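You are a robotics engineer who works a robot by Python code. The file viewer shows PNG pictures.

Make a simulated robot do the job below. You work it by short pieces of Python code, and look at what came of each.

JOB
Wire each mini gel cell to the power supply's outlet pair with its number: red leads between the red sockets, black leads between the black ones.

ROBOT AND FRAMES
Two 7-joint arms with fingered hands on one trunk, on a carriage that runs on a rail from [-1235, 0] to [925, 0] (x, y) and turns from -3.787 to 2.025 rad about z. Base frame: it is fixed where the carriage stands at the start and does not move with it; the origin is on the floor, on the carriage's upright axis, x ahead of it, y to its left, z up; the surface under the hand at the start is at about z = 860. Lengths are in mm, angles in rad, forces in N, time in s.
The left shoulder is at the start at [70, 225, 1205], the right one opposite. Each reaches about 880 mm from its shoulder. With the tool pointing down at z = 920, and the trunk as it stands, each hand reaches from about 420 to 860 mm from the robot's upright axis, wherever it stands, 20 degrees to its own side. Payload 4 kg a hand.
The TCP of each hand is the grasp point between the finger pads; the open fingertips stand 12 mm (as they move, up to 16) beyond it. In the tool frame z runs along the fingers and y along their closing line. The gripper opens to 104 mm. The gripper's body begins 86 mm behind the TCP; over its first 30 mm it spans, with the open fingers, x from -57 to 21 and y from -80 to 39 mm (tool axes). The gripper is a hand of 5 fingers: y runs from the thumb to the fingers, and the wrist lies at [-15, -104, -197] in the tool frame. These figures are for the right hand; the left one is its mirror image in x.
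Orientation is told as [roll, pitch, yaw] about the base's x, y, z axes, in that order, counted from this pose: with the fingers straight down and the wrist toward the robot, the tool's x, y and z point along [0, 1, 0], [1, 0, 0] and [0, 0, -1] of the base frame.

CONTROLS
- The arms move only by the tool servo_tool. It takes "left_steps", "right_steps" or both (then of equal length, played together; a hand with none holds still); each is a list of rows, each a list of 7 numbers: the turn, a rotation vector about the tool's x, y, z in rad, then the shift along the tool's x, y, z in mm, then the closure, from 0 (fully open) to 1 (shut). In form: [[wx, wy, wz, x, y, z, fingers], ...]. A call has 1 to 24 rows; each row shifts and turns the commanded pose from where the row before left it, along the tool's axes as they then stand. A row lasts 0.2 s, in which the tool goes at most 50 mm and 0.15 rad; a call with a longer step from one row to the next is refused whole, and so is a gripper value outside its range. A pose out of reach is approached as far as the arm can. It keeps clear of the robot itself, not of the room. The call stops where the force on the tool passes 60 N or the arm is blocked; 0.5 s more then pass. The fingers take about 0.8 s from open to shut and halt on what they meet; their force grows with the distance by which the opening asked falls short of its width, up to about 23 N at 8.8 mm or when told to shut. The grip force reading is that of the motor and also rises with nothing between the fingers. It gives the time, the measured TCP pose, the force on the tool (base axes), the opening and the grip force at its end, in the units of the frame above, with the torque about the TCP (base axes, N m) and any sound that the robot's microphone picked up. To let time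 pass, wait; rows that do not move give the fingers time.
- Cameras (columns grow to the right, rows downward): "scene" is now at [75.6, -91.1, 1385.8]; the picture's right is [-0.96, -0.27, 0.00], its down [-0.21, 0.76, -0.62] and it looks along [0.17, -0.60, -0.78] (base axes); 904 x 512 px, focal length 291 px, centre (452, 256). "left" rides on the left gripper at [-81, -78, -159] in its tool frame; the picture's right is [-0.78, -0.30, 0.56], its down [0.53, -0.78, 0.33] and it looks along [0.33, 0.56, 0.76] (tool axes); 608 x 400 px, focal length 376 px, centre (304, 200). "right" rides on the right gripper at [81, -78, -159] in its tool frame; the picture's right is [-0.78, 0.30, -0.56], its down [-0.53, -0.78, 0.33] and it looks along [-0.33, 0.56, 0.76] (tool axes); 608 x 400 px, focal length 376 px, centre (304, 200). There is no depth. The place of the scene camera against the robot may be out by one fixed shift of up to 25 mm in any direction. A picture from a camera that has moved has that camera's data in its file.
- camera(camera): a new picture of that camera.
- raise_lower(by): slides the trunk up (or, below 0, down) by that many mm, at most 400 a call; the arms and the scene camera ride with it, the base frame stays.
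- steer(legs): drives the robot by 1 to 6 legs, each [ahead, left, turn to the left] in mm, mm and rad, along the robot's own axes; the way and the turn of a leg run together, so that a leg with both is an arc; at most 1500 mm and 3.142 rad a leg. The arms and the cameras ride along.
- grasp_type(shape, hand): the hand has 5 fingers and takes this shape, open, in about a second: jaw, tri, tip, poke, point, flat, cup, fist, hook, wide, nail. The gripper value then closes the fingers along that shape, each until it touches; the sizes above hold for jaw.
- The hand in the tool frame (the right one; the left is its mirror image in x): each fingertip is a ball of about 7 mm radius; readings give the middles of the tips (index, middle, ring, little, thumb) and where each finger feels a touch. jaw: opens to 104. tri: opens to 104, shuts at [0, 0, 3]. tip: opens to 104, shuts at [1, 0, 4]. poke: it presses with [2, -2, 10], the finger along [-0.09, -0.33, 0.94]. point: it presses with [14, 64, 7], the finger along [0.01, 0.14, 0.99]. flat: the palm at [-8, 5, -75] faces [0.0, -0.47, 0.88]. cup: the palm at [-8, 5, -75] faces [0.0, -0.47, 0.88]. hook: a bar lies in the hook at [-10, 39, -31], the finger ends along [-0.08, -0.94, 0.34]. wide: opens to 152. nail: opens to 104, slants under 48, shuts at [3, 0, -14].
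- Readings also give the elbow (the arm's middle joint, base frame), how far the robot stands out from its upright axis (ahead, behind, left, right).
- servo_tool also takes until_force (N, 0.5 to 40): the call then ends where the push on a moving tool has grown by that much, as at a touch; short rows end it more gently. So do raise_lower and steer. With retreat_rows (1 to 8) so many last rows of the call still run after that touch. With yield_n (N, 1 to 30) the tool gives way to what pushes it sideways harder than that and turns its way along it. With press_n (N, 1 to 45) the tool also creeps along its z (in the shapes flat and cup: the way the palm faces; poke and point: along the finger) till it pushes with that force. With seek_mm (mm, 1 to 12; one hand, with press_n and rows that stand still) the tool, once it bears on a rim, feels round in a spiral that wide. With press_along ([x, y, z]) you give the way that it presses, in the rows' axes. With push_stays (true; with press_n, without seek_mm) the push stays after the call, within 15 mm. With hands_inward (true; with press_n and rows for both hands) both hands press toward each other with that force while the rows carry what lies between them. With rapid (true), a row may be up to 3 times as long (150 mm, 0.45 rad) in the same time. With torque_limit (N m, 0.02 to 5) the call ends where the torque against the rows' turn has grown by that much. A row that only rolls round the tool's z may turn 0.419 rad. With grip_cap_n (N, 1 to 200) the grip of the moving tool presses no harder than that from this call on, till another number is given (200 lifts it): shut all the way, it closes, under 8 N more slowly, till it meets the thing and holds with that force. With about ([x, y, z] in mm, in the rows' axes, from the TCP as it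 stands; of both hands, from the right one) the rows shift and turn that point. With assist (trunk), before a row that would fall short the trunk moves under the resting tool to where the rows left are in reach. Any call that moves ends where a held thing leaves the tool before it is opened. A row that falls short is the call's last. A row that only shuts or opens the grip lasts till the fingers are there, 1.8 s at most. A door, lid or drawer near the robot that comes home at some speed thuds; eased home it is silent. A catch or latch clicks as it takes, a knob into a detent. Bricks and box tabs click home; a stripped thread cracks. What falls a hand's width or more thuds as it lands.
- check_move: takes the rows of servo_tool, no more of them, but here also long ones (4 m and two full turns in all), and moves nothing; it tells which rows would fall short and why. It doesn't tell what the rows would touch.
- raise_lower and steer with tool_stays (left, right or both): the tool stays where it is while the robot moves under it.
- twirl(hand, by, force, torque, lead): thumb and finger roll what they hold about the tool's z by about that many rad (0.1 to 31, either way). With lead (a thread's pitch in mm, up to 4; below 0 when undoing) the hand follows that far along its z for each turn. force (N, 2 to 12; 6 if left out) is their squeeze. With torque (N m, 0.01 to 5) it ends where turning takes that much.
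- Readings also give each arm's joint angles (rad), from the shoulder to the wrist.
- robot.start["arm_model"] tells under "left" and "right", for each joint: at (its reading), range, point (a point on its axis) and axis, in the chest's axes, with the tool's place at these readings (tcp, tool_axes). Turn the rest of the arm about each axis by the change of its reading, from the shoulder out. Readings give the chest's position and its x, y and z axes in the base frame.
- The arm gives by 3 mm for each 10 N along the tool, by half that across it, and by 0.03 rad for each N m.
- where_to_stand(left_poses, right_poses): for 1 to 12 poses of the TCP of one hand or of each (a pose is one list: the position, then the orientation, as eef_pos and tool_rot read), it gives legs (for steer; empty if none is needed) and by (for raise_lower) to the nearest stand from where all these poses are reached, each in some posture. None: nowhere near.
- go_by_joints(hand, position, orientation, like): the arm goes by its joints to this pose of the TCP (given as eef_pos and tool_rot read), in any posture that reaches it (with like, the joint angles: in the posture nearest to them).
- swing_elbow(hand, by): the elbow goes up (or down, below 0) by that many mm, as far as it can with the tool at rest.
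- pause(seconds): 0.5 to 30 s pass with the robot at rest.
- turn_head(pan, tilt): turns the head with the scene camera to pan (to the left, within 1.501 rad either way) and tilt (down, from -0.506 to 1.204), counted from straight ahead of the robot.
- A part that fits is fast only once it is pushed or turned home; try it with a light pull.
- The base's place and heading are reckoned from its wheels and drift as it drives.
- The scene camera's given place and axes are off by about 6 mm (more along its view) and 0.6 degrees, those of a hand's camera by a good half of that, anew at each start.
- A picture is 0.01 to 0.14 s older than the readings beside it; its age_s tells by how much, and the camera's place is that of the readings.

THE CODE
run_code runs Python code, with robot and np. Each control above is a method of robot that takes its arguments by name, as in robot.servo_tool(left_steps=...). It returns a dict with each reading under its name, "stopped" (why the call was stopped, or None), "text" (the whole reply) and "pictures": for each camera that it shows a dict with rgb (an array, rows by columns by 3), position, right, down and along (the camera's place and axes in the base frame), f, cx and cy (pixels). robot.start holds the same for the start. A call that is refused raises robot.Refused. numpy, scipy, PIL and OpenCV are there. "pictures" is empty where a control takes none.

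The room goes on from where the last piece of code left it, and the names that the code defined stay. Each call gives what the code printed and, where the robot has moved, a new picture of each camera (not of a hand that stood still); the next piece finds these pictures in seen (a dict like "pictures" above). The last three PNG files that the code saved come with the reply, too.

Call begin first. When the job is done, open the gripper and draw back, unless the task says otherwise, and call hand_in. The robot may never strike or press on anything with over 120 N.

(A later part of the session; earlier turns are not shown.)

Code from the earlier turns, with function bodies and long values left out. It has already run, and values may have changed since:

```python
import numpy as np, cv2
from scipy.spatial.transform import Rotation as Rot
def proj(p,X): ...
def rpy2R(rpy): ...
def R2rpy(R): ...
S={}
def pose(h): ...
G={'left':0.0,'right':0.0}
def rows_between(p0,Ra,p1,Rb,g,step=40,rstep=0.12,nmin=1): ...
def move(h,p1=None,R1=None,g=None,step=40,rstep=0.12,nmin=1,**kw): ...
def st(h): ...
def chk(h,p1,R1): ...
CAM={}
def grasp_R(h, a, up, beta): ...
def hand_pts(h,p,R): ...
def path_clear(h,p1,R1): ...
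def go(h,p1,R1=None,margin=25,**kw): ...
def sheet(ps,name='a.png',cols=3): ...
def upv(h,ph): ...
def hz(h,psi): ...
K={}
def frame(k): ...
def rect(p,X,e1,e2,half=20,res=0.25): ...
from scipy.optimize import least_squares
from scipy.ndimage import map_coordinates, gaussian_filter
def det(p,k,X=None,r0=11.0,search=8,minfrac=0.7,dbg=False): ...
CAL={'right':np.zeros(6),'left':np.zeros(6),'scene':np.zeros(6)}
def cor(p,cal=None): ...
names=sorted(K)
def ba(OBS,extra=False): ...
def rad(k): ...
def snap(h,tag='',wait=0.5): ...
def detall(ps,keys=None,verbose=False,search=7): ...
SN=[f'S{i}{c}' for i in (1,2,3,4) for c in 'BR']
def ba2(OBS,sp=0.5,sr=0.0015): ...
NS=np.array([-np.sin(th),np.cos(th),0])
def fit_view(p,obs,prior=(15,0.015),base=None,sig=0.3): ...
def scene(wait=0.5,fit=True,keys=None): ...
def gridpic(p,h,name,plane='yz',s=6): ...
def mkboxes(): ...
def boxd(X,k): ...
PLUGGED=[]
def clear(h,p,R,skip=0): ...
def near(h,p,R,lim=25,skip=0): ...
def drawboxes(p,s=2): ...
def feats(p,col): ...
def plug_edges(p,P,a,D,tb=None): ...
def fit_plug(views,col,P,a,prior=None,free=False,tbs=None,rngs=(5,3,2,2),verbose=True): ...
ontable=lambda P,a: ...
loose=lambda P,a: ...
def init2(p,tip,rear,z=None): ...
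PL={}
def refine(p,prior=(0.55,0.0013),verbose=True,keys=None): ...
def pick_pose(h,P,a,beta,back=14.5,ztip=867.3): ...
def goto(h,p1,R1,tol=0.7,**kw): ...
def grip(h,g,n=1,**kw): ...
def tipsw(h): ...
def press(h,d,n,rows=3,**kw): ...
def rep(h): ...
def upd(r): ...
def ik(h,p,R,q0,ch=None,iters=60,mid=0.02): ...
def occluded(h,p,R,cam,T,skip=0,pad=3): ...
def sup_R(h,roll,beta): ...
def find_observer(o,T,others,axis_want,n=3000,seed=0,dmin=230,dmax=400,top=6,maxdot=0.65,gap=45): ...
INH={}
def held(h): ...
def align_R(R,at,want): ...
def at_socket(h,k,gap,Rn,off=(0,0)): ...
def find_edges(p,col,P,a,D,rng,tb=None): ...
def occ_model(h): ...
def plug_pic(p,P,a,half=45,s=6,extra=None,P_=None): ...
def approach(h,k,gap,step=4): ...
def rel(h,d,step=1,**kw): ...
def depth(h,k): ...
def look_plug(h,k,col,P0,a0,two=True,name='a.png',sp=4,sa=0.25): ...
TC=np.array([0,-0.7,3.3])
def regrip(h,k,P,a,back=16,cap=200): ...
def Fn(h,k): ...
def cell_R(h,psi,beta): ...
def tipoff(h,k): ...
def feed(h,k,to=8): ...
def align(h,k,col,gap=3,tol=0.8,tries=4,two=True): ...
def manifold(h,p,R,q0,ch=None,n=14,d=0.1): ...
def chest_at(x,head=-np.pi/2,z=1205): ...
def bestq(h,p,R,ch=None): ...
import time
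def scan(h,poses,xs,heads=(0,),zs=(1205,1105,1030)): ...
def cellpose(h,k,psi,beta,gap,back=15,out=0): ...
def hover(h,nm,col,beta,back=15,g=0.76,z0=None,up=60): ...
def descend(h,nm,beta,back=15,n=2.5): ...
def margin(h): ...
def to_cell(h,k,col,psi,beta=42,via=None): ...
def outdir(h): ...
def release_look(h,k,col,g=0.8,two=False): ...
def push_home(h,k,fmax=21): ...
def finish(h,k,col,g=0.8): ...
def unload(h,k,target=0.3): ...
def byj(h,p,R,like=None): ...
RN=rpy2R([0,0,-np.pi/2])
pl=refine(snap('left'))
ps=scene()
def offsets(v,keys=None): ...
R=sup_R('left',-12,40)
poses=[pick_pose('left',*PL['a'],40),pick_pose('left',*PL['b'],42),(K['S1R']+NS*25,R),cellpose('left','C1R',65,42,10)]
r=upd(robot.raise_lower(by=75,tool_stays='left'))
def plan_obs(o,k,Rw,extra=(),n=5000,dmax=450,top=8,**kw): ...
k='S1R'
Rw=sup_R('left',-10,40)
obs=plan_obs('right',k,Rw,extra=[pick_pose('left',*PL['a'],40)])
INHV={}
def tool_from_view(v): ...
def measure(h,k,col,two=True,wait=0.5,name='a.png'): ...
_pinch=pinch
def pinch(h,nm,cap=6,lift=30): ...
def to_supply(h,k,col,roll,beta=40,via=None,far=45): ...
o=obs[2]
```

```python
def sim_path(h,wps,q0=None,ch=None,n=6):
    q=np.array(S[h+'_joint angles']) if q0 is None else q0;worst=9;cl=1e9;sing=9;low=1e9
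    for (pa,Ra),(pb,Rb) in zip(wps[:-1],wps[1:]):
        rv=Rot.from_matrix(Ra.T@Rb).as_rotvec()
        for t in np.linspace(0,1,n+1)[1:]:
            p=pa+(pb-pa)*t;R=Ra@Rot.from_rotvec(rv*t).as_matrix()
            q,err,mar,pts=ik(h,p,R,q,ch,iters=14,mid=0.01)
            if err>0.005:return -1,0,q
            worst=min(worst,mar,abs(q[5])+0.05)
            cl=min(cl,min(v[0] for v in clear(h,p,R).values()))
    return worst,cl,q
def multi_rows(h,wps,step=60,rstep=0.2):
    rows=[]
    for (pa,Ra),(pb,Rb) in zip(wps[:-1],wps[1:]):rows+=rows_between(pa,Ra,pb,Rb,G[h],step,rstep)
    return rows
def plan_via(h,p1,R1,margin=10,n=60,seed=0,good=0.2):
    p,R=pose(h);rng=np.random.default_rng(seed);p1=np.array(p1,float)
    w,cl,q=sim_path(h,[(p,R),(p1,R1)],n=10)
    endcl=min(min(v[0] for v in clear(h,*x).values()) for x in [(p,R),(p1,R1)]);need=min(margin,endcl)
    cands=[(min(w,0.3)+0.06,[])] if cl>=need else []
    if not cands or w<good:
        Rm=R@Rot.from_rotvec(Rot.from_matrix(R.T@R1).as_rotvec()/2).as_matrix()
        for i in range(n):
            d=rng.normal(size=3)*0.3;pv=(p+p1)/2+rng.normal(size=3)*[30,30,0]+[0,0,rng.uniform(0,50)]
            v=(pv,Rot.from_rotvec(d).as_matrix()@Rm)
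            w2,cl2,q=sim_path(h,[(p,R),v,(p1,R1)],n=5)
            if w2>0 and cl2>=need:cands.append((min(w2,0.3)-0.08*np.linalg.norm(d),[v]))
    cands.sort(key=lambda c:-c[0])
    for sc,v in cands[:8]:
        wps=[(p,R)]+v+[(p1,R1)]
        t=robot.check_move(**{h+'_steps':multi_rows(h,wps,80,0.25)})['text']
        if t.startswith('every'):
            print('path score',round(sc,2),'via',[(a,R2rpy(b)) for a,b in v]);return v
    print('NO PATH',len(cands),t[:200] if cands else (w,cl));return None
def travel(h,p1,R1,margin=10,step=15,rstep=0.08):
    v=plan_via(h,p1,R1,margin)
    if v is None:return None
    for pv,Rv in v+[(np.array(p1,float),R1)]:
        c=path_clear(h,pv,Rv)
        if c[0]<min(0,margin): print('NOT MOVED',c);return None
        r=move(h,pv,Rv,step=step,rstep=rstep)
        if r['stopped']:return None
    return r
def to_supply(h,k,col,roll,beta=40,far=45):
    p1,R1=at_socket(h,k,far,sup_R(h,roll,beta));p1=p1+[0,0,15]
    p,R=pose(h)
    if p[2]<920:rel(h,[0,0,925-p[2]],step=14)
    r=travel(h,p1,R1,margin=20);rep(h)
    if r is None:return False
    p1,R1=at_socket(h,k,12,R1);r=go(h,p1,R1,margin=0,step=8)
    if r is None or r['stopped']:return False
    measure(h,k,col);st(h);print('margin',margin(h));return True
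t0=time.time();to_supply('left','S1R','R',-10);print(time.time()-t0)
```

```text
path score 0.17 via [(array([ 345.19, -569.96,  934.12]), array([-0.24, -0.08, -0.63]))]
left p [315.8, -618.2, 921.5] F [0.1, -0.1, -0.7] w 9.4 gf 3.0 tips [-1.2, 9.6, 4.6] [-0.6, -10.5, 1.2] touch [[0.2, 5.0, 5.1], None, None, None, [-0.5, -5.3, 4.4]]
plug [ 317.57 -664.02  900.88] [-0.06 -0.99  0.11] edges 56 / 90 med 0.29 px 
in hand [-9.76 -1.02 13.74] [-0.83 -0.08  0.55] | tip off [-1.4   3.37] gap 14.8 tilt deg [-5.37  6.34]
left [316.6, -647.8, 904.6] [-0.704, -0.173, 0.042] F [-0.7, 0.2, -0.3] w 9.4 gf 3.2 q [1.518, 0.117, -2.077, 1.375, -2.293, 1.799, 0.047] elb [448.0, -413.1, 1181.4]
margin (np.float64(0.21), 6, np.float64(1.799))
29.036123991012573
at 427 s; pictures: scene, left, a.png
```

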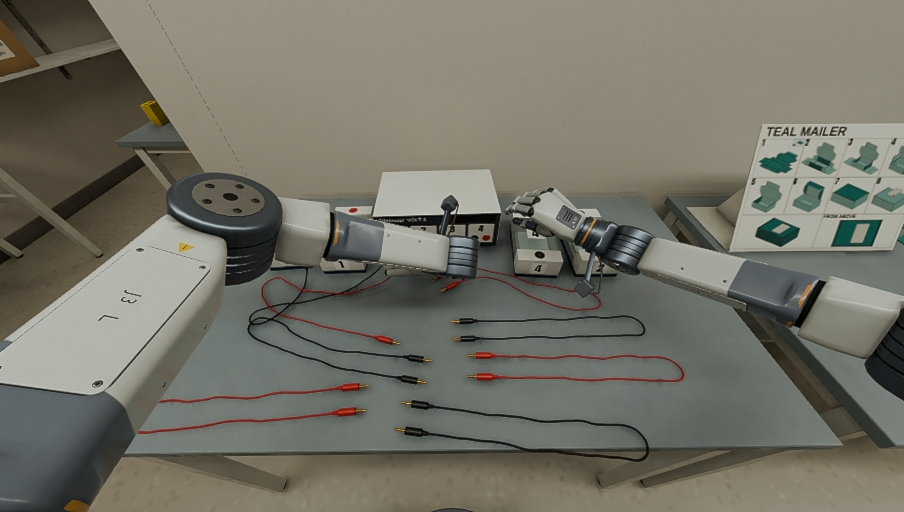

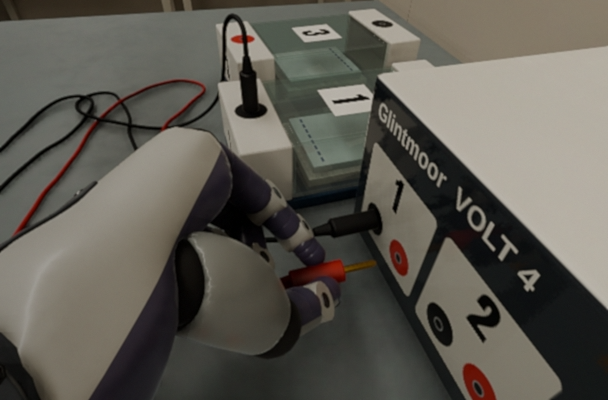

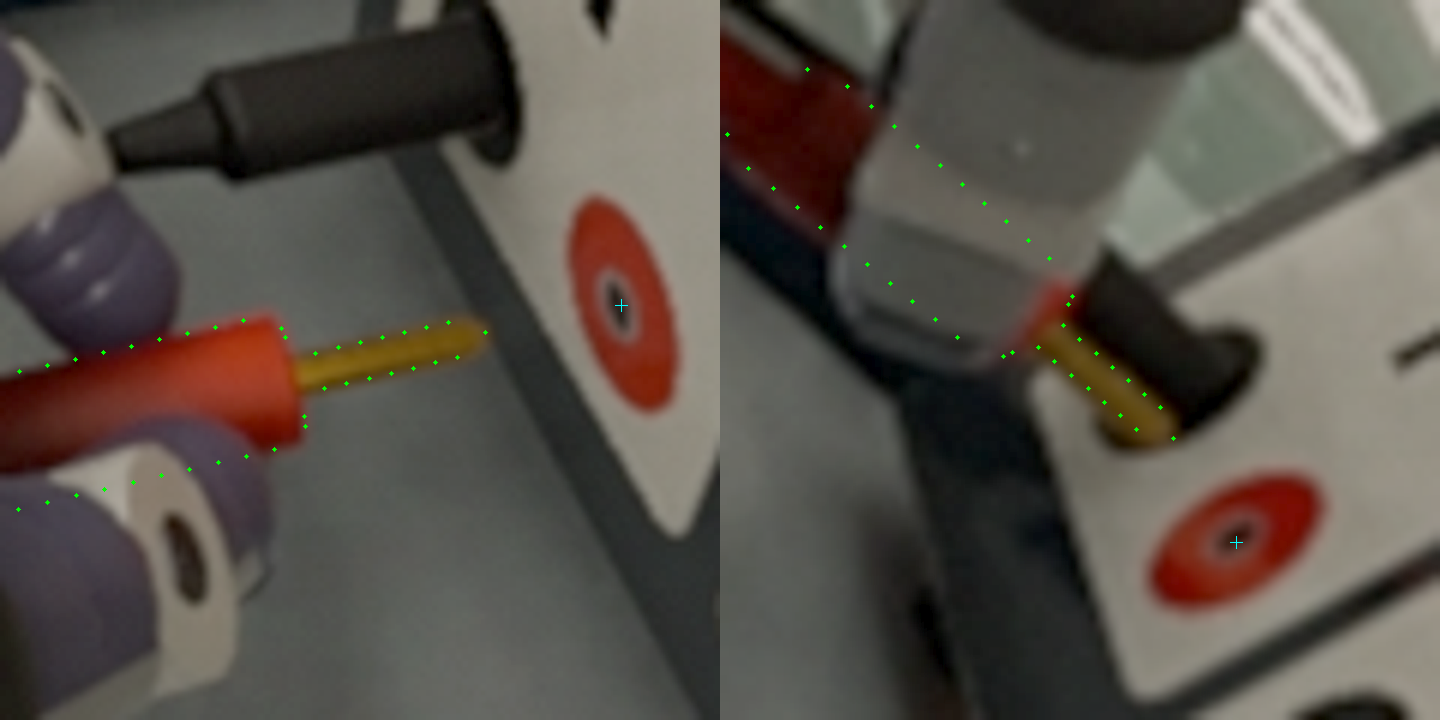

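```python
def feats(p,col):
    key='g'+col
    if key not in p:
        a=p['rgb'].astype(np.float32);R_,G_,B_=a[...,0],a[...,1],a[...,2]
        gold=(G_-B_)*1.3
        if col=='R': body=R_-G_-0.5*np.maximum(G_-B_,0)
        else: body=-(R_+G_+B_)/3
        p[key]=(gaussian_filter(gold,0.4),gaussian_filter(body,0.4))
    return p[key]
_fe2=find_edges
def find_edges(p,col,P,a,D,rng,tb=None):
    T,d,W=_fe2(p,col,P,a,D,rng,tb)
    if p.get('pinonly'):W[plug_edges(p,P,a,D,tb)[0]==1]=0
    return T,d,W
def measure(h,k,col,two=True,wait=0.5,name='a.png'):
    o='left' if h=='right' else 'right'
    vs=[refine(snap(h,wait=wait),verbose=False)]
    if two:vs.append(refine(snap(o,wait=0),verbose=False));vs[1]['pinonly']=True
    for v in vs:v['occ']=occ_model(h)
    pv,Rv=tool_from_view(vs[0])
    if INHV.get(h) is not None: Pt,at=INHV[h];sp,sa=np.array([1.0,0.6,1.0]),np.array([0.05,0.03,0.05])
    else: Pt,at=INH[h];sp,sa=np.array([2.5,1.2,2.5]),np.array([0.15,0.08,0.15])
    P0,a0=pv+Rv@Pt,Rv@at
    prior=lambda P,a:np.r_[Rv.T@(P-P0)/sp,Rv.T@(a-a0)/sa]
    P,a=fit_plug(vs,col,P0,a0,prior,tbs=[np.r_[1.5,3,np.arange(4.5,26,2.5)]]*len(vs),rngs=(5,3,2,2))
    INHV[h]=(Rv.T@(P-pv),Rv.T@a)
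    p,R=pose(h);INH[h]=(R.T@(P-p),R.T@a)
    e1,e2,n=frame(k);tip=P+a*18-K[k]
    print('in hand',*INHV[h],'| tip off',np.array([tip@e1,tip@e2]),'gap',round(tip@n,1),'tilt deg',np.degrees([a@e1,a@e2]))
    sheet([plug_pic(v,P+a*12,a,half=hf,s=s,extra=[K[k]],P_=P) for v,hf,s in zip(vs,(60,40),(6,9))],name,cols=2)
    return P,a
INHV['left']=None
measure('left','S1R','R',wait=0,name='c.png')
ok=align('left','S1R','R');print(ok,margin('left'))
```

```text
plug [ 317.48 -663.88  901.08] [-0.05 -0.99  0.09] edges 46 / 90 med 0.28 px 
in hand [-9.78 -1.08 13.49] [-0.82 -0.07  0.56] | tip off [-1.33  3.26] gap 14.8 tilt deg [-4.86  5.32]
plug [ 316.47 -673.27  899.75] [ 0.05 -1.   -0.03] edges 39 / 90 med 0.18 px 
in hand [-9.73 -1.1  13.22] [-0.81 -0.06  0.59] | tip off [-0.87 -0.22] gap 5.4 tilt deg [ 0.91 -1.51]
plug [ 318.12 -676.18  899.64] [ 0.05 -1.   -0.02] edges 37 / 90 med 0.17 px 
in hand [-9.86 -1.07 13.21] [-0.81 -0.06  0.58] | tip off [ 0.62 -0.18] gap 2.4 tilt deg [ 0.76 -1.02]
True (np.float64(0.2), 6, np.float64(1.805))
at 430 s; pictures: scene, left, c.png, a.png
```

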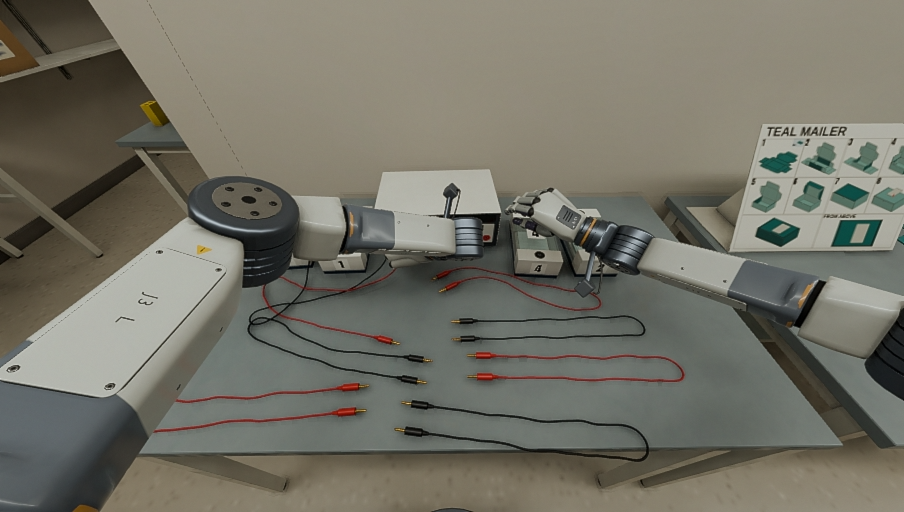

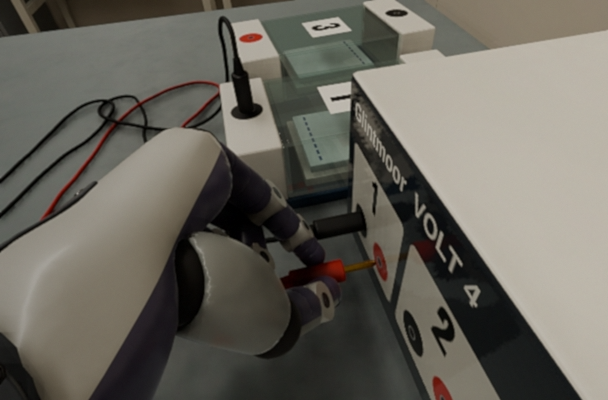

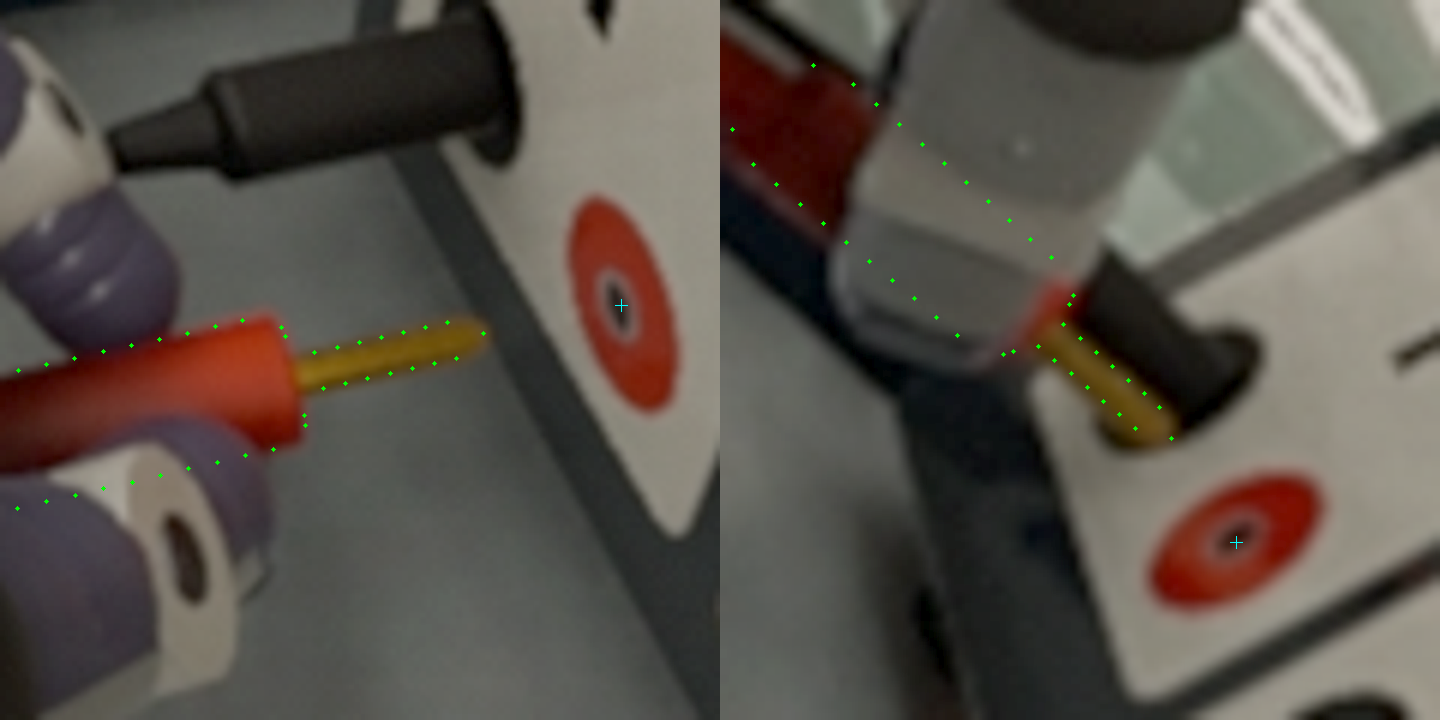

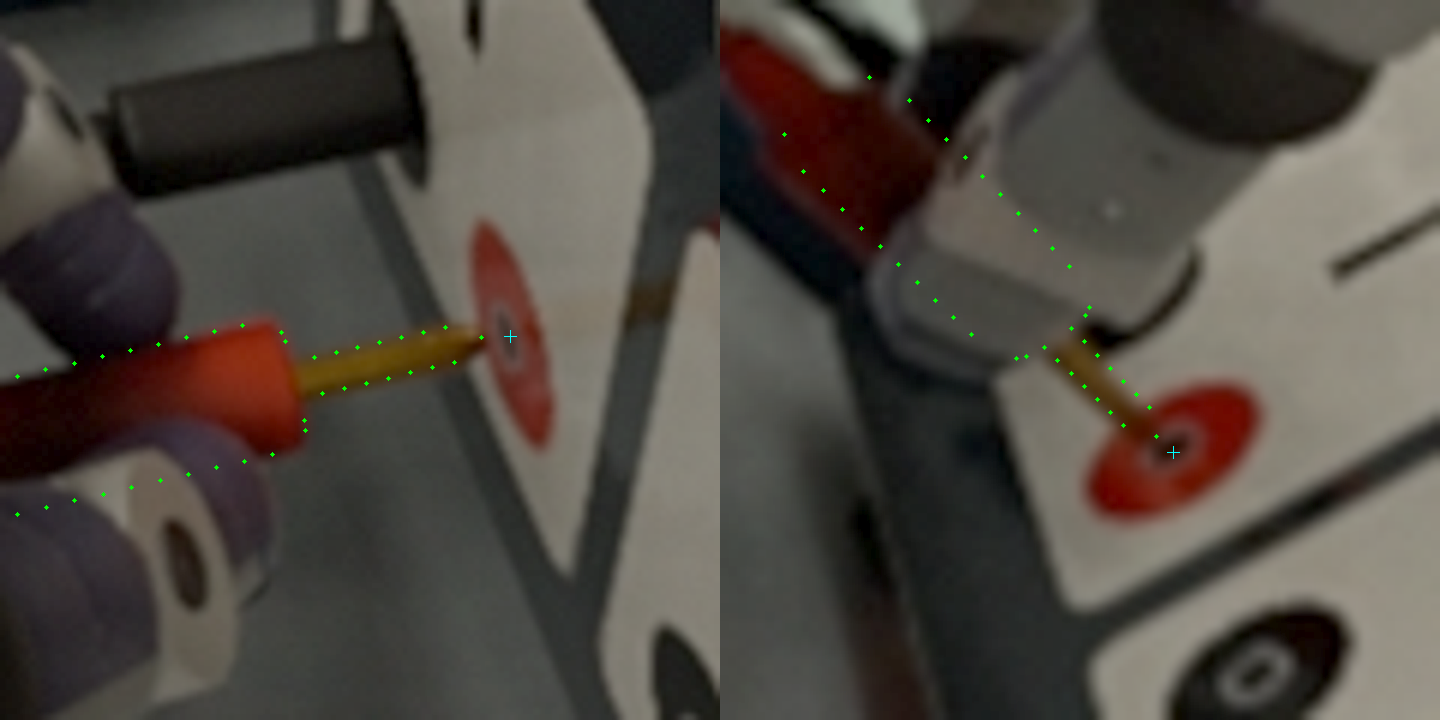

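```python
def feed(h,k,col,to=7):
    off,g,tilt=tipoff(h,k);e1,e2,n=frame(k)
    rel(h,-e1*off[0]-e2*off[1]-n*max(0,g-1.5),step=1.5)
    r=rel(h,-n*(to+min(g,1.5)),step=0.8,until_force=2.5);depth(h,k)
    if r['stopped'] and 'left the tool' in r['stopped']:return None
    P,a=look_plug(h,k,col,*held(h),two=False,name='b.png',sp=2,sa=0.06);gap=(P-K[k])@n
    if gap>15:return None
    p,R=pose(h);INH[h]=(R.T@(P-p),R.T@a)
    if gap>12:
        r=rel(h,-n*3.5+outdir(h)*1.0,step=0.7,until_force=4);rep(h);depth(h,k)
    return gap
gap=feed('left','S1R','R');print(gap)
```

```text
by pose: tip off [0.52 0.62] depth 5.5 Fn 0.6
plug [ 317.91 -683.22  899.9 ] [ 0.06 -1.   -0.02] edges 21 / 45 med 0.17 px 
shoulder gap 13.4 tilt deg [ 1.34 -1.15]
STOP stopped in row 6 (left hand): the force on the tool changed by as much as was asked; the commanded pose now lies on the row's line, as far along as the tool got
left p [316.6, -669.9, 905.3] F [-0.1, 3.4, 0.9] w 6.8 gf 6.0 tips [-1.2, 9.6, 4.6] [-1.1, -10.7, 2.3] touch [[0.7, 5.2, 4.9], None, None, None, [0.2, -4.7, 5.5]]
  by pose: tip off [-0.06 -0.65] depth 6.4 Fn 3.4
13.358960577048558
at 435 s; pictures: scene, left, b.png
```

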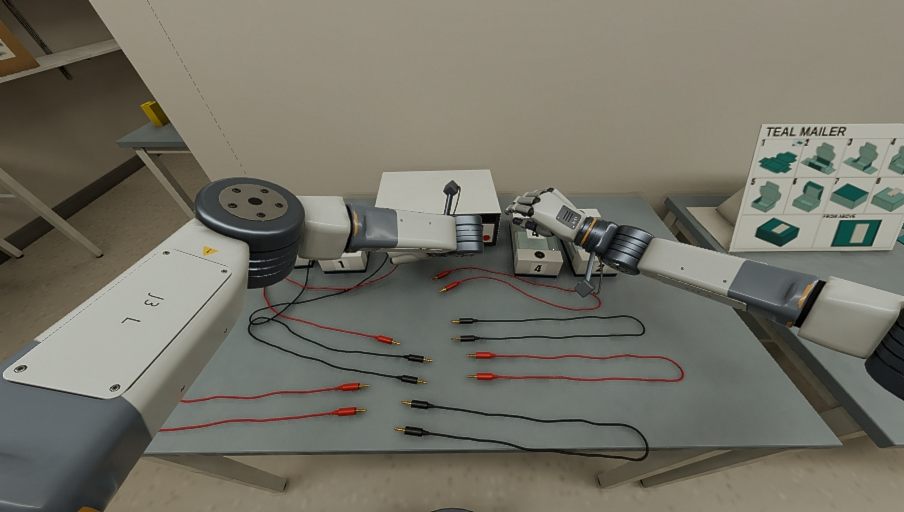

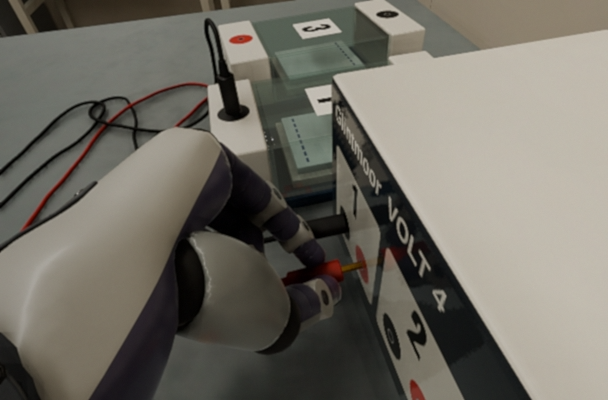

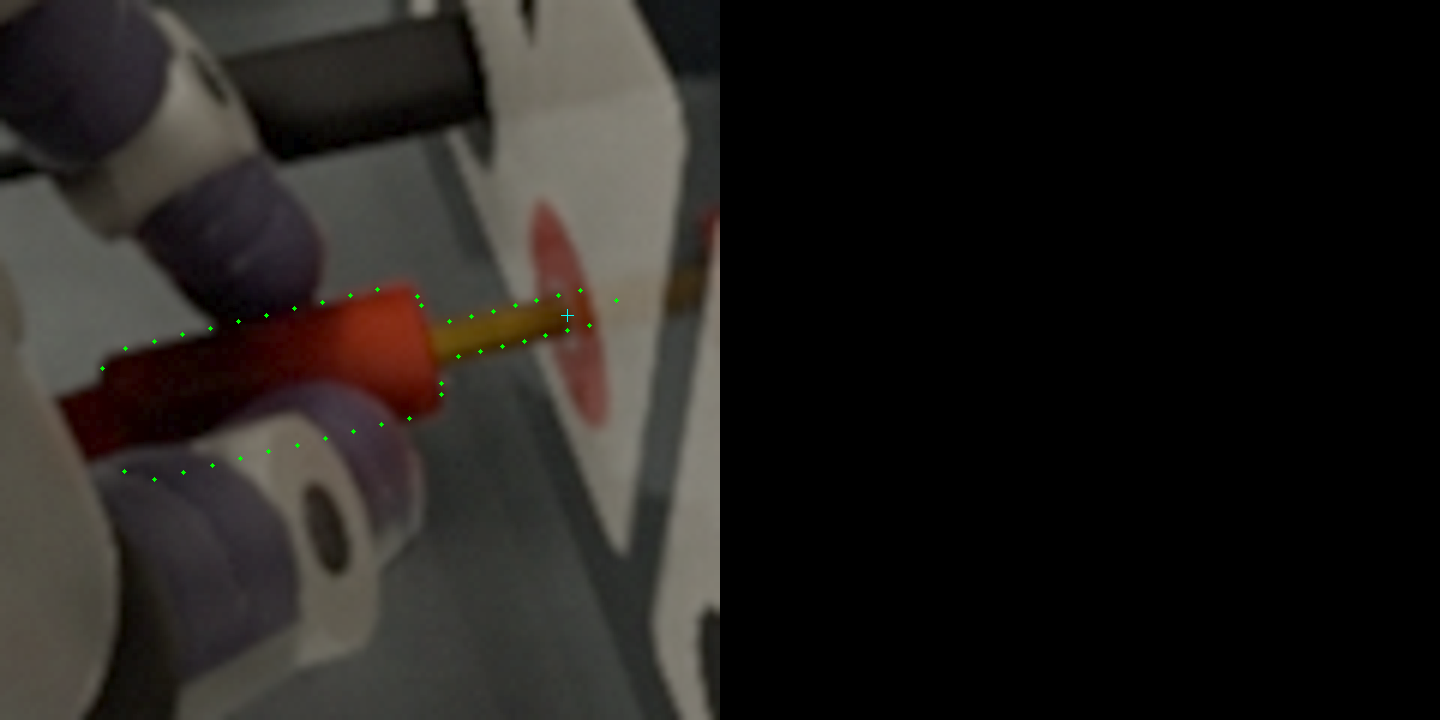

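```python
def seat(h,k,col,g=0.8,Rnew=None,back=16):
    n=frame(k)[2];upd(robot.pause(seconds=0.5));f=Fn(h,k)
    P,a=held(h);d=(P-K[k])@n
    if f>1.5:rel(h,n*(f-0.5)*0.25,step=1)
    grip(h,g);rep(h)
    a=-n+(np.array([0,0,0.04]) if k[0]=='S' else 0);a=a/np.linalg.norm(a);P=K[k]-a*max(d,12)
    P,a=look_plug(h,k,col,P,a,two=False,name='b.png',sa=0.04)
    gap=(P-K[k])@n
    if not(gap<14.8 and -a@n>0.98):print('NOT SEATED?');return False
    if Rnew is not None:
        c=P-a*back;move(h,c-Rnew@TC+(-outdir(h))*2,Rnew,step=2,rstep=0.04)
    regrip(h,k,P,a,back=back)
    ok=push_home(h,k);print('snapped',ok)
    if ok:finish(h,k,col,g)
    return ok
seat('left','S1R','R',g=0.85)
```

```text
left p [317.0, -669.8, 904.3] F [0.4, 0.0, -0.5] w 14.6 gf 0.0 tips [0.1, 15.2, 3.2] [-1.0, -15.4, 3.8] touch None
plug [ 318.24 -684.77  899.45] [ 0.05 -1.    0.02] edges 30 / 45 med 0.25 px 
shoulder gap 11.8 tilt deg [0.76 1.21]
centre err [-0.57 -0.98 -1.51]
left p [318.0, -665.8, 903.4] F [-0.8, 0.5, 0.3] w 7.6 gf 7.1 tips [-0.9, 8.5, 3.8] [-1.8, -12.3, 2.4] touch [[0.6, 5.1, 5.5], None, None, None, [0.3, -7.5, 3.9]]
left p [317.8, -665.8, 903.4] F [-0.1, 1.1, 0.1] w 5.7 gf 23.0 tips [-1.6, 8.2, 3.0] [-0.5, -10.6, 1.3] touch [[-0.8, 4.3, 4.3], None, None, None, [-0.2, -7.3, 3.5]]
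   gap 11.7 F 4.1 lat [0.45 0.7 ] gf 23.4
   gap 8.1 F 3.3 lat [ 0.92 -0.1 ] gf 23.0
   gap 7.3 F 6.0 lat [-0.38  0.8 ] gf 23.0
   gap 7.5 F 7.5 lat [-1.52  1.6 ] gf 22.7
   gap 5.6 F 9.3 lat [-1.85  1.2 ] gf 23.2
   gap 3.5 F 9.8 lat [-1.34  1.9 ] gf 23.1
   gap 1.8 F 11.1 lat [-1.89  1.9 ] gf 22.9
SOUND heard: snap
   gap -1.1 F 10.6 lat [-1.61  1.8 ] gf 22.6
snapped True
unload [(10.6, 17.8), (5.4, 18.3), (3.2, 18.7), (1.1, 19.8)]
at 458 s; pictures: scene, left, b.png, f.png
```

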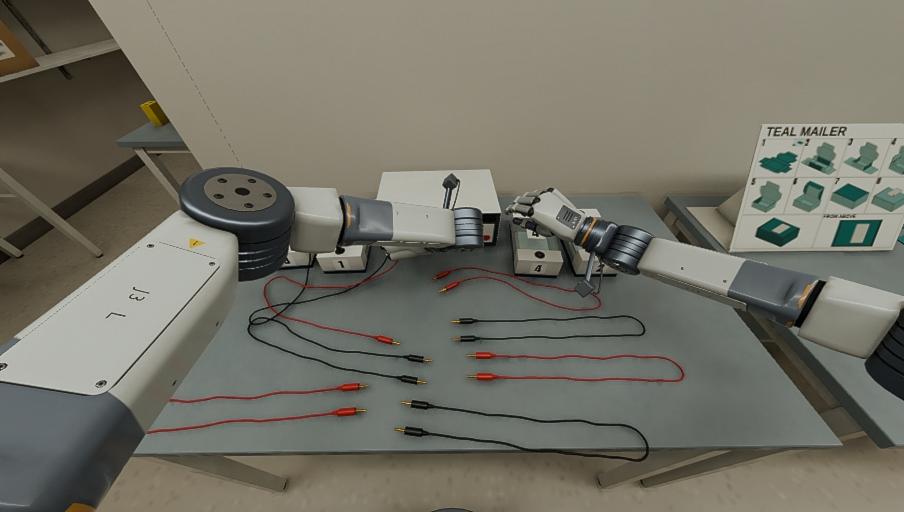

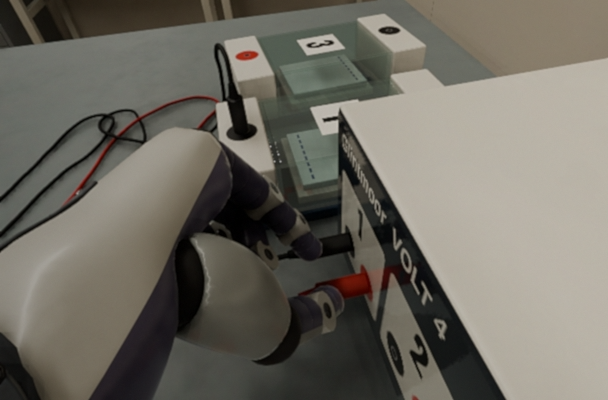

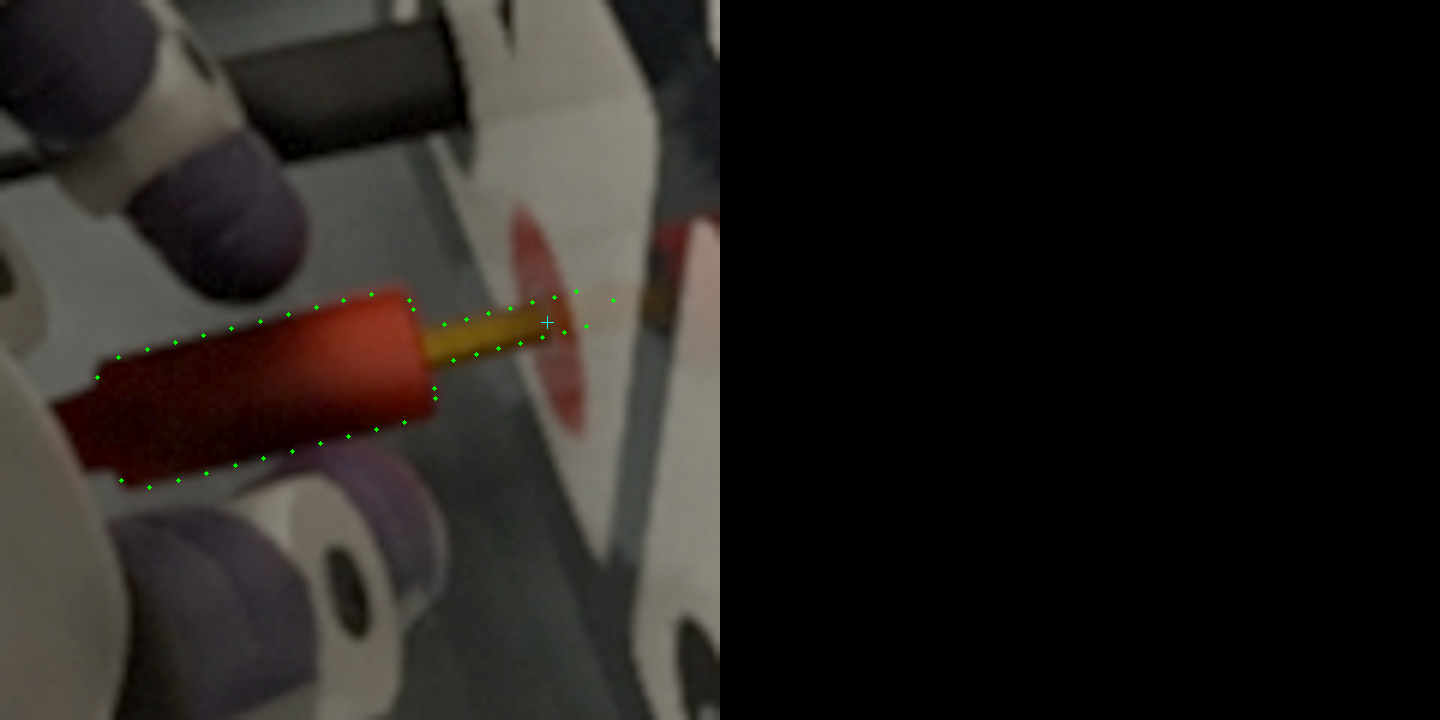

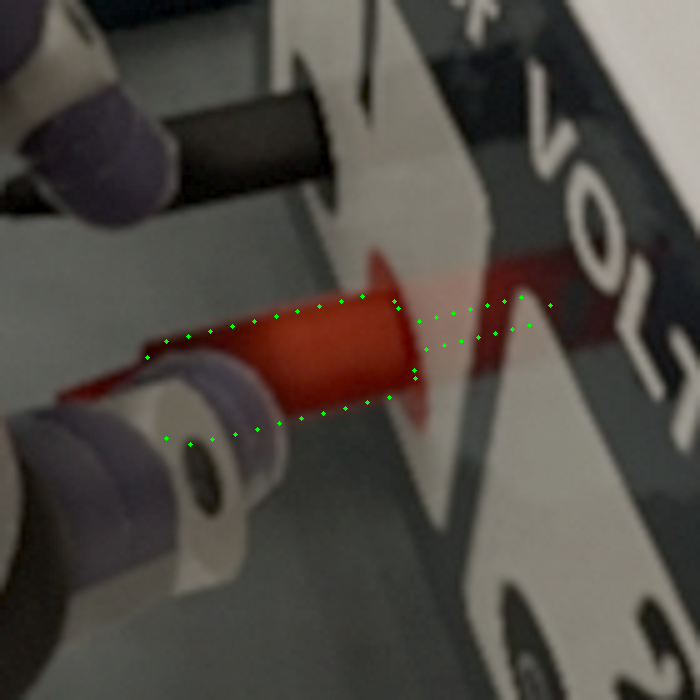

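```python
go('left',pose('left')[0]+[0,50,60],margin=0,step=15)
travel('left',[380,-500,1020],grasp_R('left',[-1,0.1,0],[0,0,1],np.radians(25)),margin=30,step=30,rstep=0.12)
go('right',[20,-600,1120],rpy2R([-0.3,-0.3,-0.9]));go('right',[-50,-550,1150],RN);st('right');st('left')
pl=refine(snap('left'));PL['b']=fit_plug([pl],'R',*PL['b'],ontable)
poses=[pick_pose('left',*PL['b'],42),cellpose('left','C1R',68,42,12),cellpose('left','C1R',68,42,50),cellpose('left','C1R',68,48,0)]
scan('left',poses,(260,340,420,500),heads=(0,-0.2,-0.4),zs=(1260,1205))
```

```text
path score 0.27 via []
right [-52.0, -552.6, 1149.5] [0.001, -0.004, -1.571] F [-0.3, -0.6, 0.2] w 16.8 gf 0.0 q [1.782, 1.023, -1.395, 1.948, -1.852, 1.463, -2.229] elb [-305.3, -252.9, 1249.2]
left [382.0, -500.1, 1019.9] [-0.432, 0.002, -1.674] F [-0.2, -0.3, 0.0] w 14.9 gf 0.1 q [2.051, 1.171, -2.175, 2.183, -1.906, 0.651, -1.908] elb [730.9, -209.1, 1266.3]
view 98 ['C1R', 'C3B', 'S2B', 'S2R', 'S3B', 'S3R', 'S4B', 'S4R'] d [ 0.32  0.03 -0.42  0.23  0.65 -0.7 ] 0.05
plug [ 315.86 -440.84  865.71] [-0.96  0.28 -0.  ] edges 43 / 43 med 0.17 px 
   z 1260 dh 0 [' 0.49  0.22  0.25  0.10', ' 0.29  0.24  0.29  0.13', ' 0.16  0.31  0.28  0.06', ' 0.07  0.27  0.23 -1.00']
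   z 1260 dh -0.2 [' 0.25  0.13  0.20  0.24', ' 0.19  0.11  0.22  0.29', ' 0.09  0.13  0.24  0.33', ' 0.01  0.22  0.32  0.33']
   z 1260 dh -0.4 [' 0.30  0.09  0.08  0.16', ' 0.21  0.04  0.16  0.22', ' 0.07  0.04  0.15  0.22', '-1.00  0.09  0.19  0.26']
   z 1205 dh 0 [' 0.45  0.21  0.10 -1.00', ' 0.34  0.26  0.19 -1.00', ' 0.22  0.27  0.20 -1.00', ' 0.14  0.19  0.11 -1.00']
   z 1205 dh -0.2 [' 0.29  0.20  0.13  0.05', ' 0.17  0.25  0.22  0.18', ' 0.09  0.29  0.28  0.26', ' 0.02  0.36  0.31  0.26']
   z 1205 dh -0.4 ['-1.00  0.04 -1.00 -1.00', ' 0.19  0.17  0.09  0.13', ' 0.05  0.20  0.22  0.24', ' 0.01  0.24  0.31  0.32']
at 468 s; pictures: scene, right, left
```

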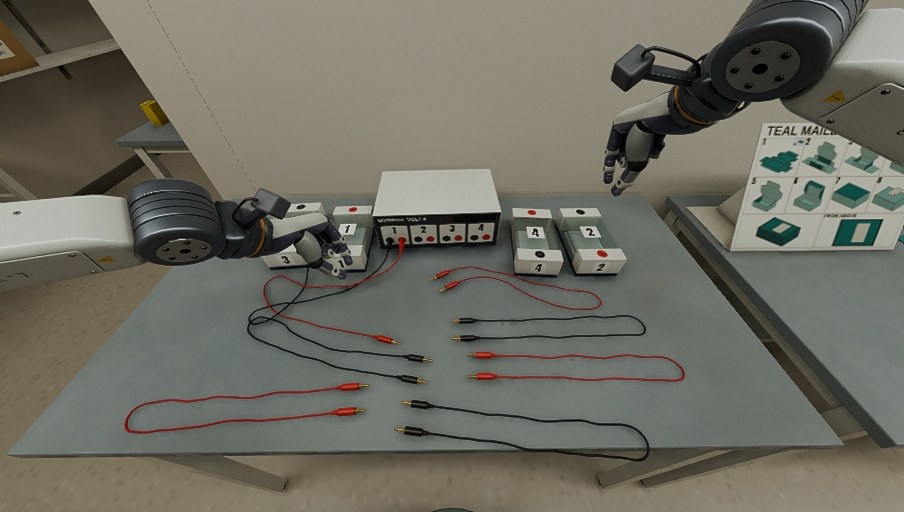

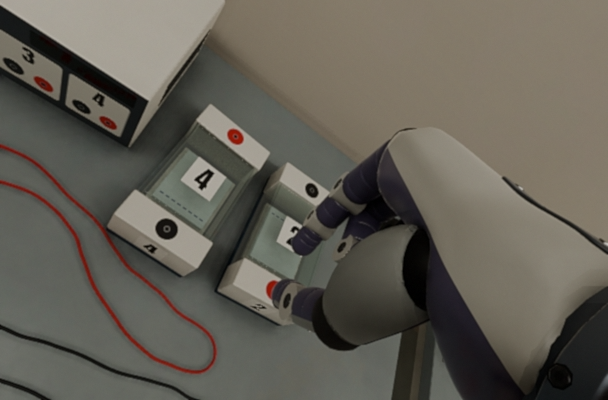

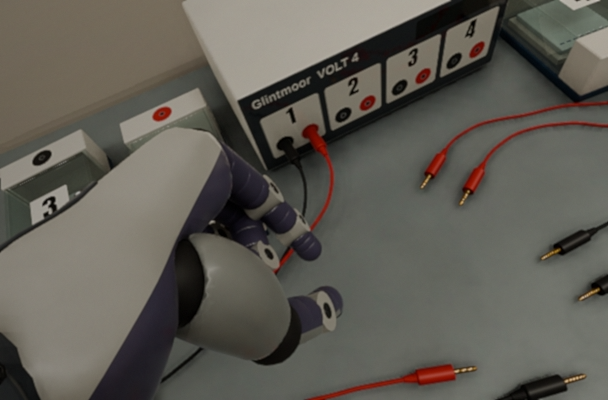

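```python
def reloc(ps,search=8):
    global NS
    for it in range(2):
        O=[(j,k,d[0]) for j,p in enumerate(ps) for k in names if k not in PLUGGED for d in [det(cor(p),k,r0=rad(k),search=search)] if d]
        c0=np.array([228,-700,900.])
        def T(x):
            Rz=Rot.from_rotvec([0,0,x[2]/1000]).as_matrix();return lambda X:(X-c0)@Rz.T+c0+[x[0],x[1],0],Rz
        def res(x):
            f,_=T(x);out=[]
            for j,p in enumerate(ps):
                oo=[o for o in O if o[0]==j]
                if not oo:continue
                q=cor(p,CAL[p['h']]+x[3+6*j:9+6*j]*[.55,.55,.55,.0012,.0012,.0012])
                out.append((proj(q,f(np.array([K[o[1]] for o in oo])))-np.array([o[2] for o in oo])).ravel()/0.15)
            return np.concatenate(out+[x[3:],x[:2]/20,[x[2]/10]])
        s=least_squares(res,np.zeros(3+6*len(ps)),loss='soft_l1',f_scale=2);f,Rz=T(s.x)
        for k in K:K[k]=f(K[k])
        for k in PL:PL[k]=(f(PL[k][0]),Rz@PL[k][1])
        NS=Rz@NS;mkboxes();print('reloc',len(O),s.x[:3],'rms',round(np.sqrt((s.fun[:2*len(O)]**2).mean())*.15,2))
def drive_to(x,head=-np.pi/2):
    x0,y0,h0=S['robot x, y, heading'];dx=x-x0
    legs=[]
    if abs(dx)>3:legs.append([float(dx*np.cos(h0)),float(-dx*np.sin(h0)),0.])
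    if abs(head-h0)>0.02:legs.append([0.,0.,float(head-h0)])
    r=upd(robot.steer(legs=legs));print('drive',r['stopped'],S['robot x, y, heading']);upd(robot.pause(seconds=1))
go('left',[350,-480,1090])
drive_to(300)
go('left',[400,-500,1030],grasp_R('left',[-1,0.1,0],[0,0,1],np.radians(25)))
a_=snap('left');b_=snap('right',wait=0);reloc([a_,b_]);ps=scene()
pl=refine(a_);PL['b']=fit_plug([pl],'R',*PL['b'],ontable)
k='C1R';Rw=cell_R('left',58,45)
print(near('left',*cellpose('left',k,58,44,12,out=4),lim=40,skip=2),near('left',*cellpose('left',k,58,54,-2),lim=40,skip=2))
obs=plan_obs('right',k,Rw,n=6000,dmax=480)
```

```text
drive None [300.0, 0.6, -1.576]
reloc 16 [-0.46 -0.33 -0.59] rms 0.04
reloc 16 [-0.  0. -0.] rms 0.04
scene fit 13 0.04 [-0.11  0.2  -0.66]
view 99 ['C1R', 'C3B', 'S2B', 'S2R', 'S3B', 'S3R', 'S4B', 'S4R'] d [-0.01  0.38 -0.72 -0.41 -0.64  1.63] 0.04
plug [ 315.3  -441.26  865.69] [-0.96  0.28 -0.  ] edges 43 / 43 med 0.17 px 
{'c1': (27, 2), 'supply': (6, 5)} {'c1': (15, 2), 'supply': (10, 6)}
[6000 2353 1131  236  166    0]
0 410 [ 316.01 -787.75 1057.14] [ 0.37 -0.63 -1.28] v [ 0.52 -0.52 -0.68] vn -0.68 [ 73.36 309.47] [ 1.38  0.36 -1.44  1.15 -2.41  0.29 -2.16] 0.45 every row is in reach
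 (65, 'supply')
1 441 [ 319.85 -639.32  989.84] [ 1.03  1.06 -2.41] v [ 0.72 -0.43 -0.54] vn -0.54 [129.21 212.83] [ 1.25  0.55 -1.38  1.65 -2.04  0.87 -0.35] 0.82 every row is in reach
 (42, 'supply')
2 443 [ 279.72 -618.67 1018.78] [ 1.13  0.9  -1.71] v [ 0.73 -0.33 -0.6 ] vn -0.6 [144.77  77.1 ] [ 1.27  0.64 -1.3   1.46 -1.37  0.93 -1.52] 1.04 every row is in reach
 (44, 'supply')
3 446 [ 281.23 -777.62 1050.24] [-0.08 -0.61 -0.83] v [ 0.6  -0.55 -0.58] vn -0.58 [ 67.96 187.46] [ 1.64  0.42 -1.88  1.19 -2.03  0.09 -2.56] 0.44 every row is in reach
 (58, 'supply')
4 455 [ 311.66 -743.4  1047.56] [ 0.01 -0.39 -1.01] v [ 0.43 -0.59 -0.68] vn -0.68 [133.57 182.07] [ 1.59  0.37 -1.66  1.28 -2.09  0.56 -2.47] 0.53 every row is in reach
 (57, 'supply')
5 461 [ 333.65 -656.85 1085.37] [ 1.85  0.92 -1.51] v [ 0.73 -0.36 -0.58] vn -0.58 [307.98 119.64] [ 1.22  0.6  -1.3   1.58 -1.65  0.43 -0.89] 0.93 every row is in reach
 (67, 'supply')
6 463 [ 319.84 -644.8  1010.77] [ 0.95  0.52 -2.18] v [ 0.55 -0.49 -0.67] vn -0.67 [152.06 195.78] [ 1.34  0.52 -1.43  1.69 -2.28  0.98 -0.69] 0.59 every row is in reach
 (41, 'supply')
7 470 [ 290.43 -632.95 1007.81] [ 0.71  0.66 -2.8 ] v [ 0.57 -0.48 -0.67] vn -0.67 [ 72.1  313.91] [ 1.44  0.45 -1.49  1.71 -2.19  1.37 -0.17] 0.64 every row is in reach
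 (58, 'supply')
at 474 s; pictures: scene, right, left
```

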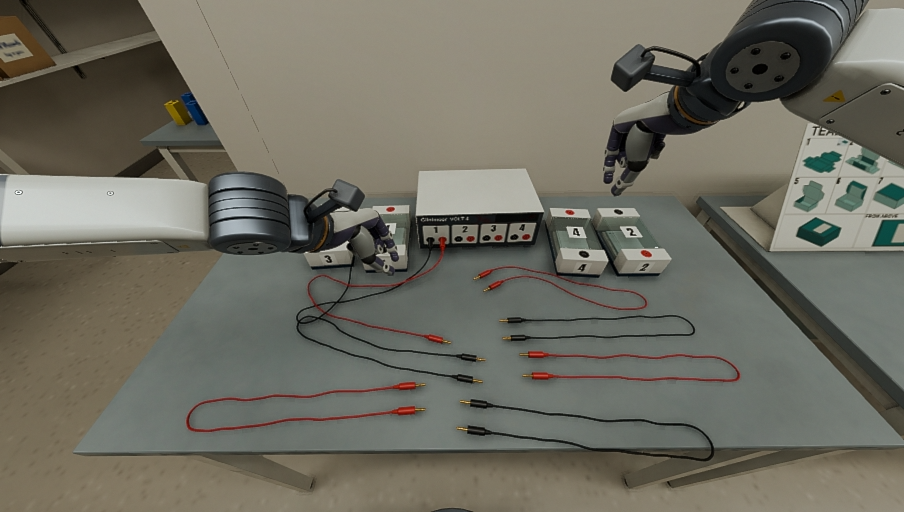

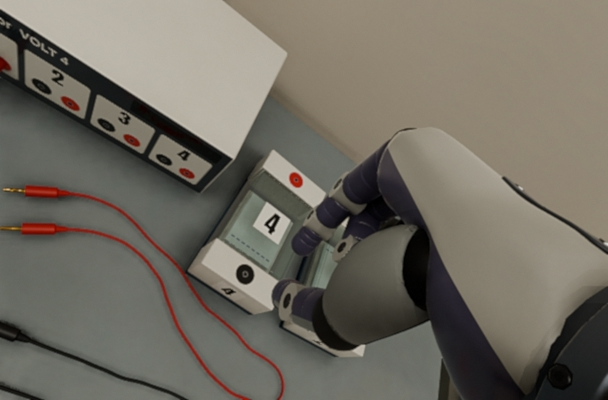

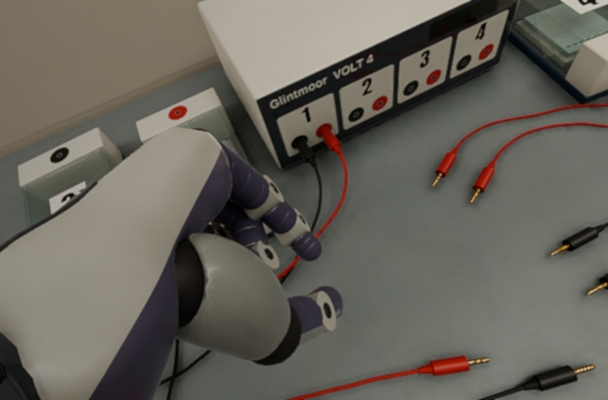

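```python
def px_in(o,p,R,X):
    c,Rc=CAM[o];d=(R@Rc).T@(np.array(X)-(p+R@c));return np.array([304,200])+375.7*d[:2]/d[2]
for i in (0,3,4):print(i,[px_in('right',obs[i][1],obs[i][2],K[k]+[0,0,z]) for z in (0,60,100)])
o=obs[3];go('right',o[1]+[-20,0,10],o[2]);st('right')
def to_cell(h,k,col,psi,beta=42,high=80):
    p1,R1=at_socket(h,k,high,cell_R(h,psi,beta))
    p,R=pose(h)
    if p[2]<1000:rel(h,[0,0,1010-p[2]],step=14)
    r=travel(h,p1,R1,margin=30);rep(h)
    if r is None:return False
    measure(h,k,col,name='c.png');st(h);print('margin',margin(h));return True
def lower_to(h,k,col,gap=12):
    p1,R1=at_socket(h,k,gap,pose(h)[1]);print(near(h,p1,R1,skip=2));r=go(h,p1,R1,margin=2,step=8)
    if r is None or r['stopped']:return False
    measure(h,k,col);st(h);print('margin',margin(h));return True
if hover('left','b','R',45,back=16) is not None:
    descend('left','b',45,back=16)
    if pinch('left','b'): to_cell('left','C1R','R',58,45)
```

```text
0 [array([ 71.61, 317.76]), array([ 85.63, 251.33]), array([ 96.27, 200.89])]
3 [array([ 62.92, 194.45]), array([102.67, 139.3 ]), array([131.92,  98.72])]
4 [array([129.87, 188.  ]), array([160.06, 139.64]), array([183.87, 101.53])]
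right [259.3, -777.5, 1062.6] [-0.082, -0.609, -0.825] F [-0.3, 0.0, 0.2] w 16.8 gf 0.0 q [1.564, 0.483, -1.703, 1.203, -1.695, 0.188, -3.035] elb [-66.6, -377.3, 1204.7]
clear {'table': (11, 21)}
no landmarks
plug [ 316.12 -441.07  865.68] [-0.96  0.28 -0.  ] edges 28 / 43 med 0.12 px 
left p [334.9, -447.6, 871.9] F [0.6, -0.7, 2.8] w 27.4 gf 0.1 tips [-0.3, 19.6, 3.3] [-1.5, -19.1, 3.4] touch [None, None, None, None, [4.9, -22.3, 11.5]]
want [ 333.71 -446.22  872.22]
left p [334.9, -447.4, 871.5] F [0.5, 0.8, 2.7] w 5.1 gf 6.5 tips [-2.0, 8.1, 3.8] [-0.7, -12.3, 4.1] touch [[-1.6, 3.3, 4.6], None, None, None, [0.9, -10.4, 6.3]]
in hand [-9.88 -3.55 18.12] [-0.71  0.    0.71]
left p [333.5, -444.8, 900.4] F [0.3, 0.3, -1.1] w 0.2 gf 3.3 tips [-1.9, 7.8, 4.7] [-0.2, -13.8, 3.4] touch [[-0.4, 3.0, 5.6], None, None, None, [-0.2, -7.7, 5.2]]
path score 0.04 via [(array([ 398.31, -617.66, 1050.22]), array([-0.05, -0.63, -2.32]))]
SOUND heard: thud
STOP stopped in row 13 (left hand): the held thing left the tool; the commanded pose is now the measured one
left p [450.6, -793.6, 1039.0] F [-0.3, -0.5, 0.2] w 0.0 gf 4.1 tips [-1.6, 3.3, 3.8] [-0.6, -8.1, 2.6] touch None
at 498 s; pictures: scene, right, left, h.png
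```

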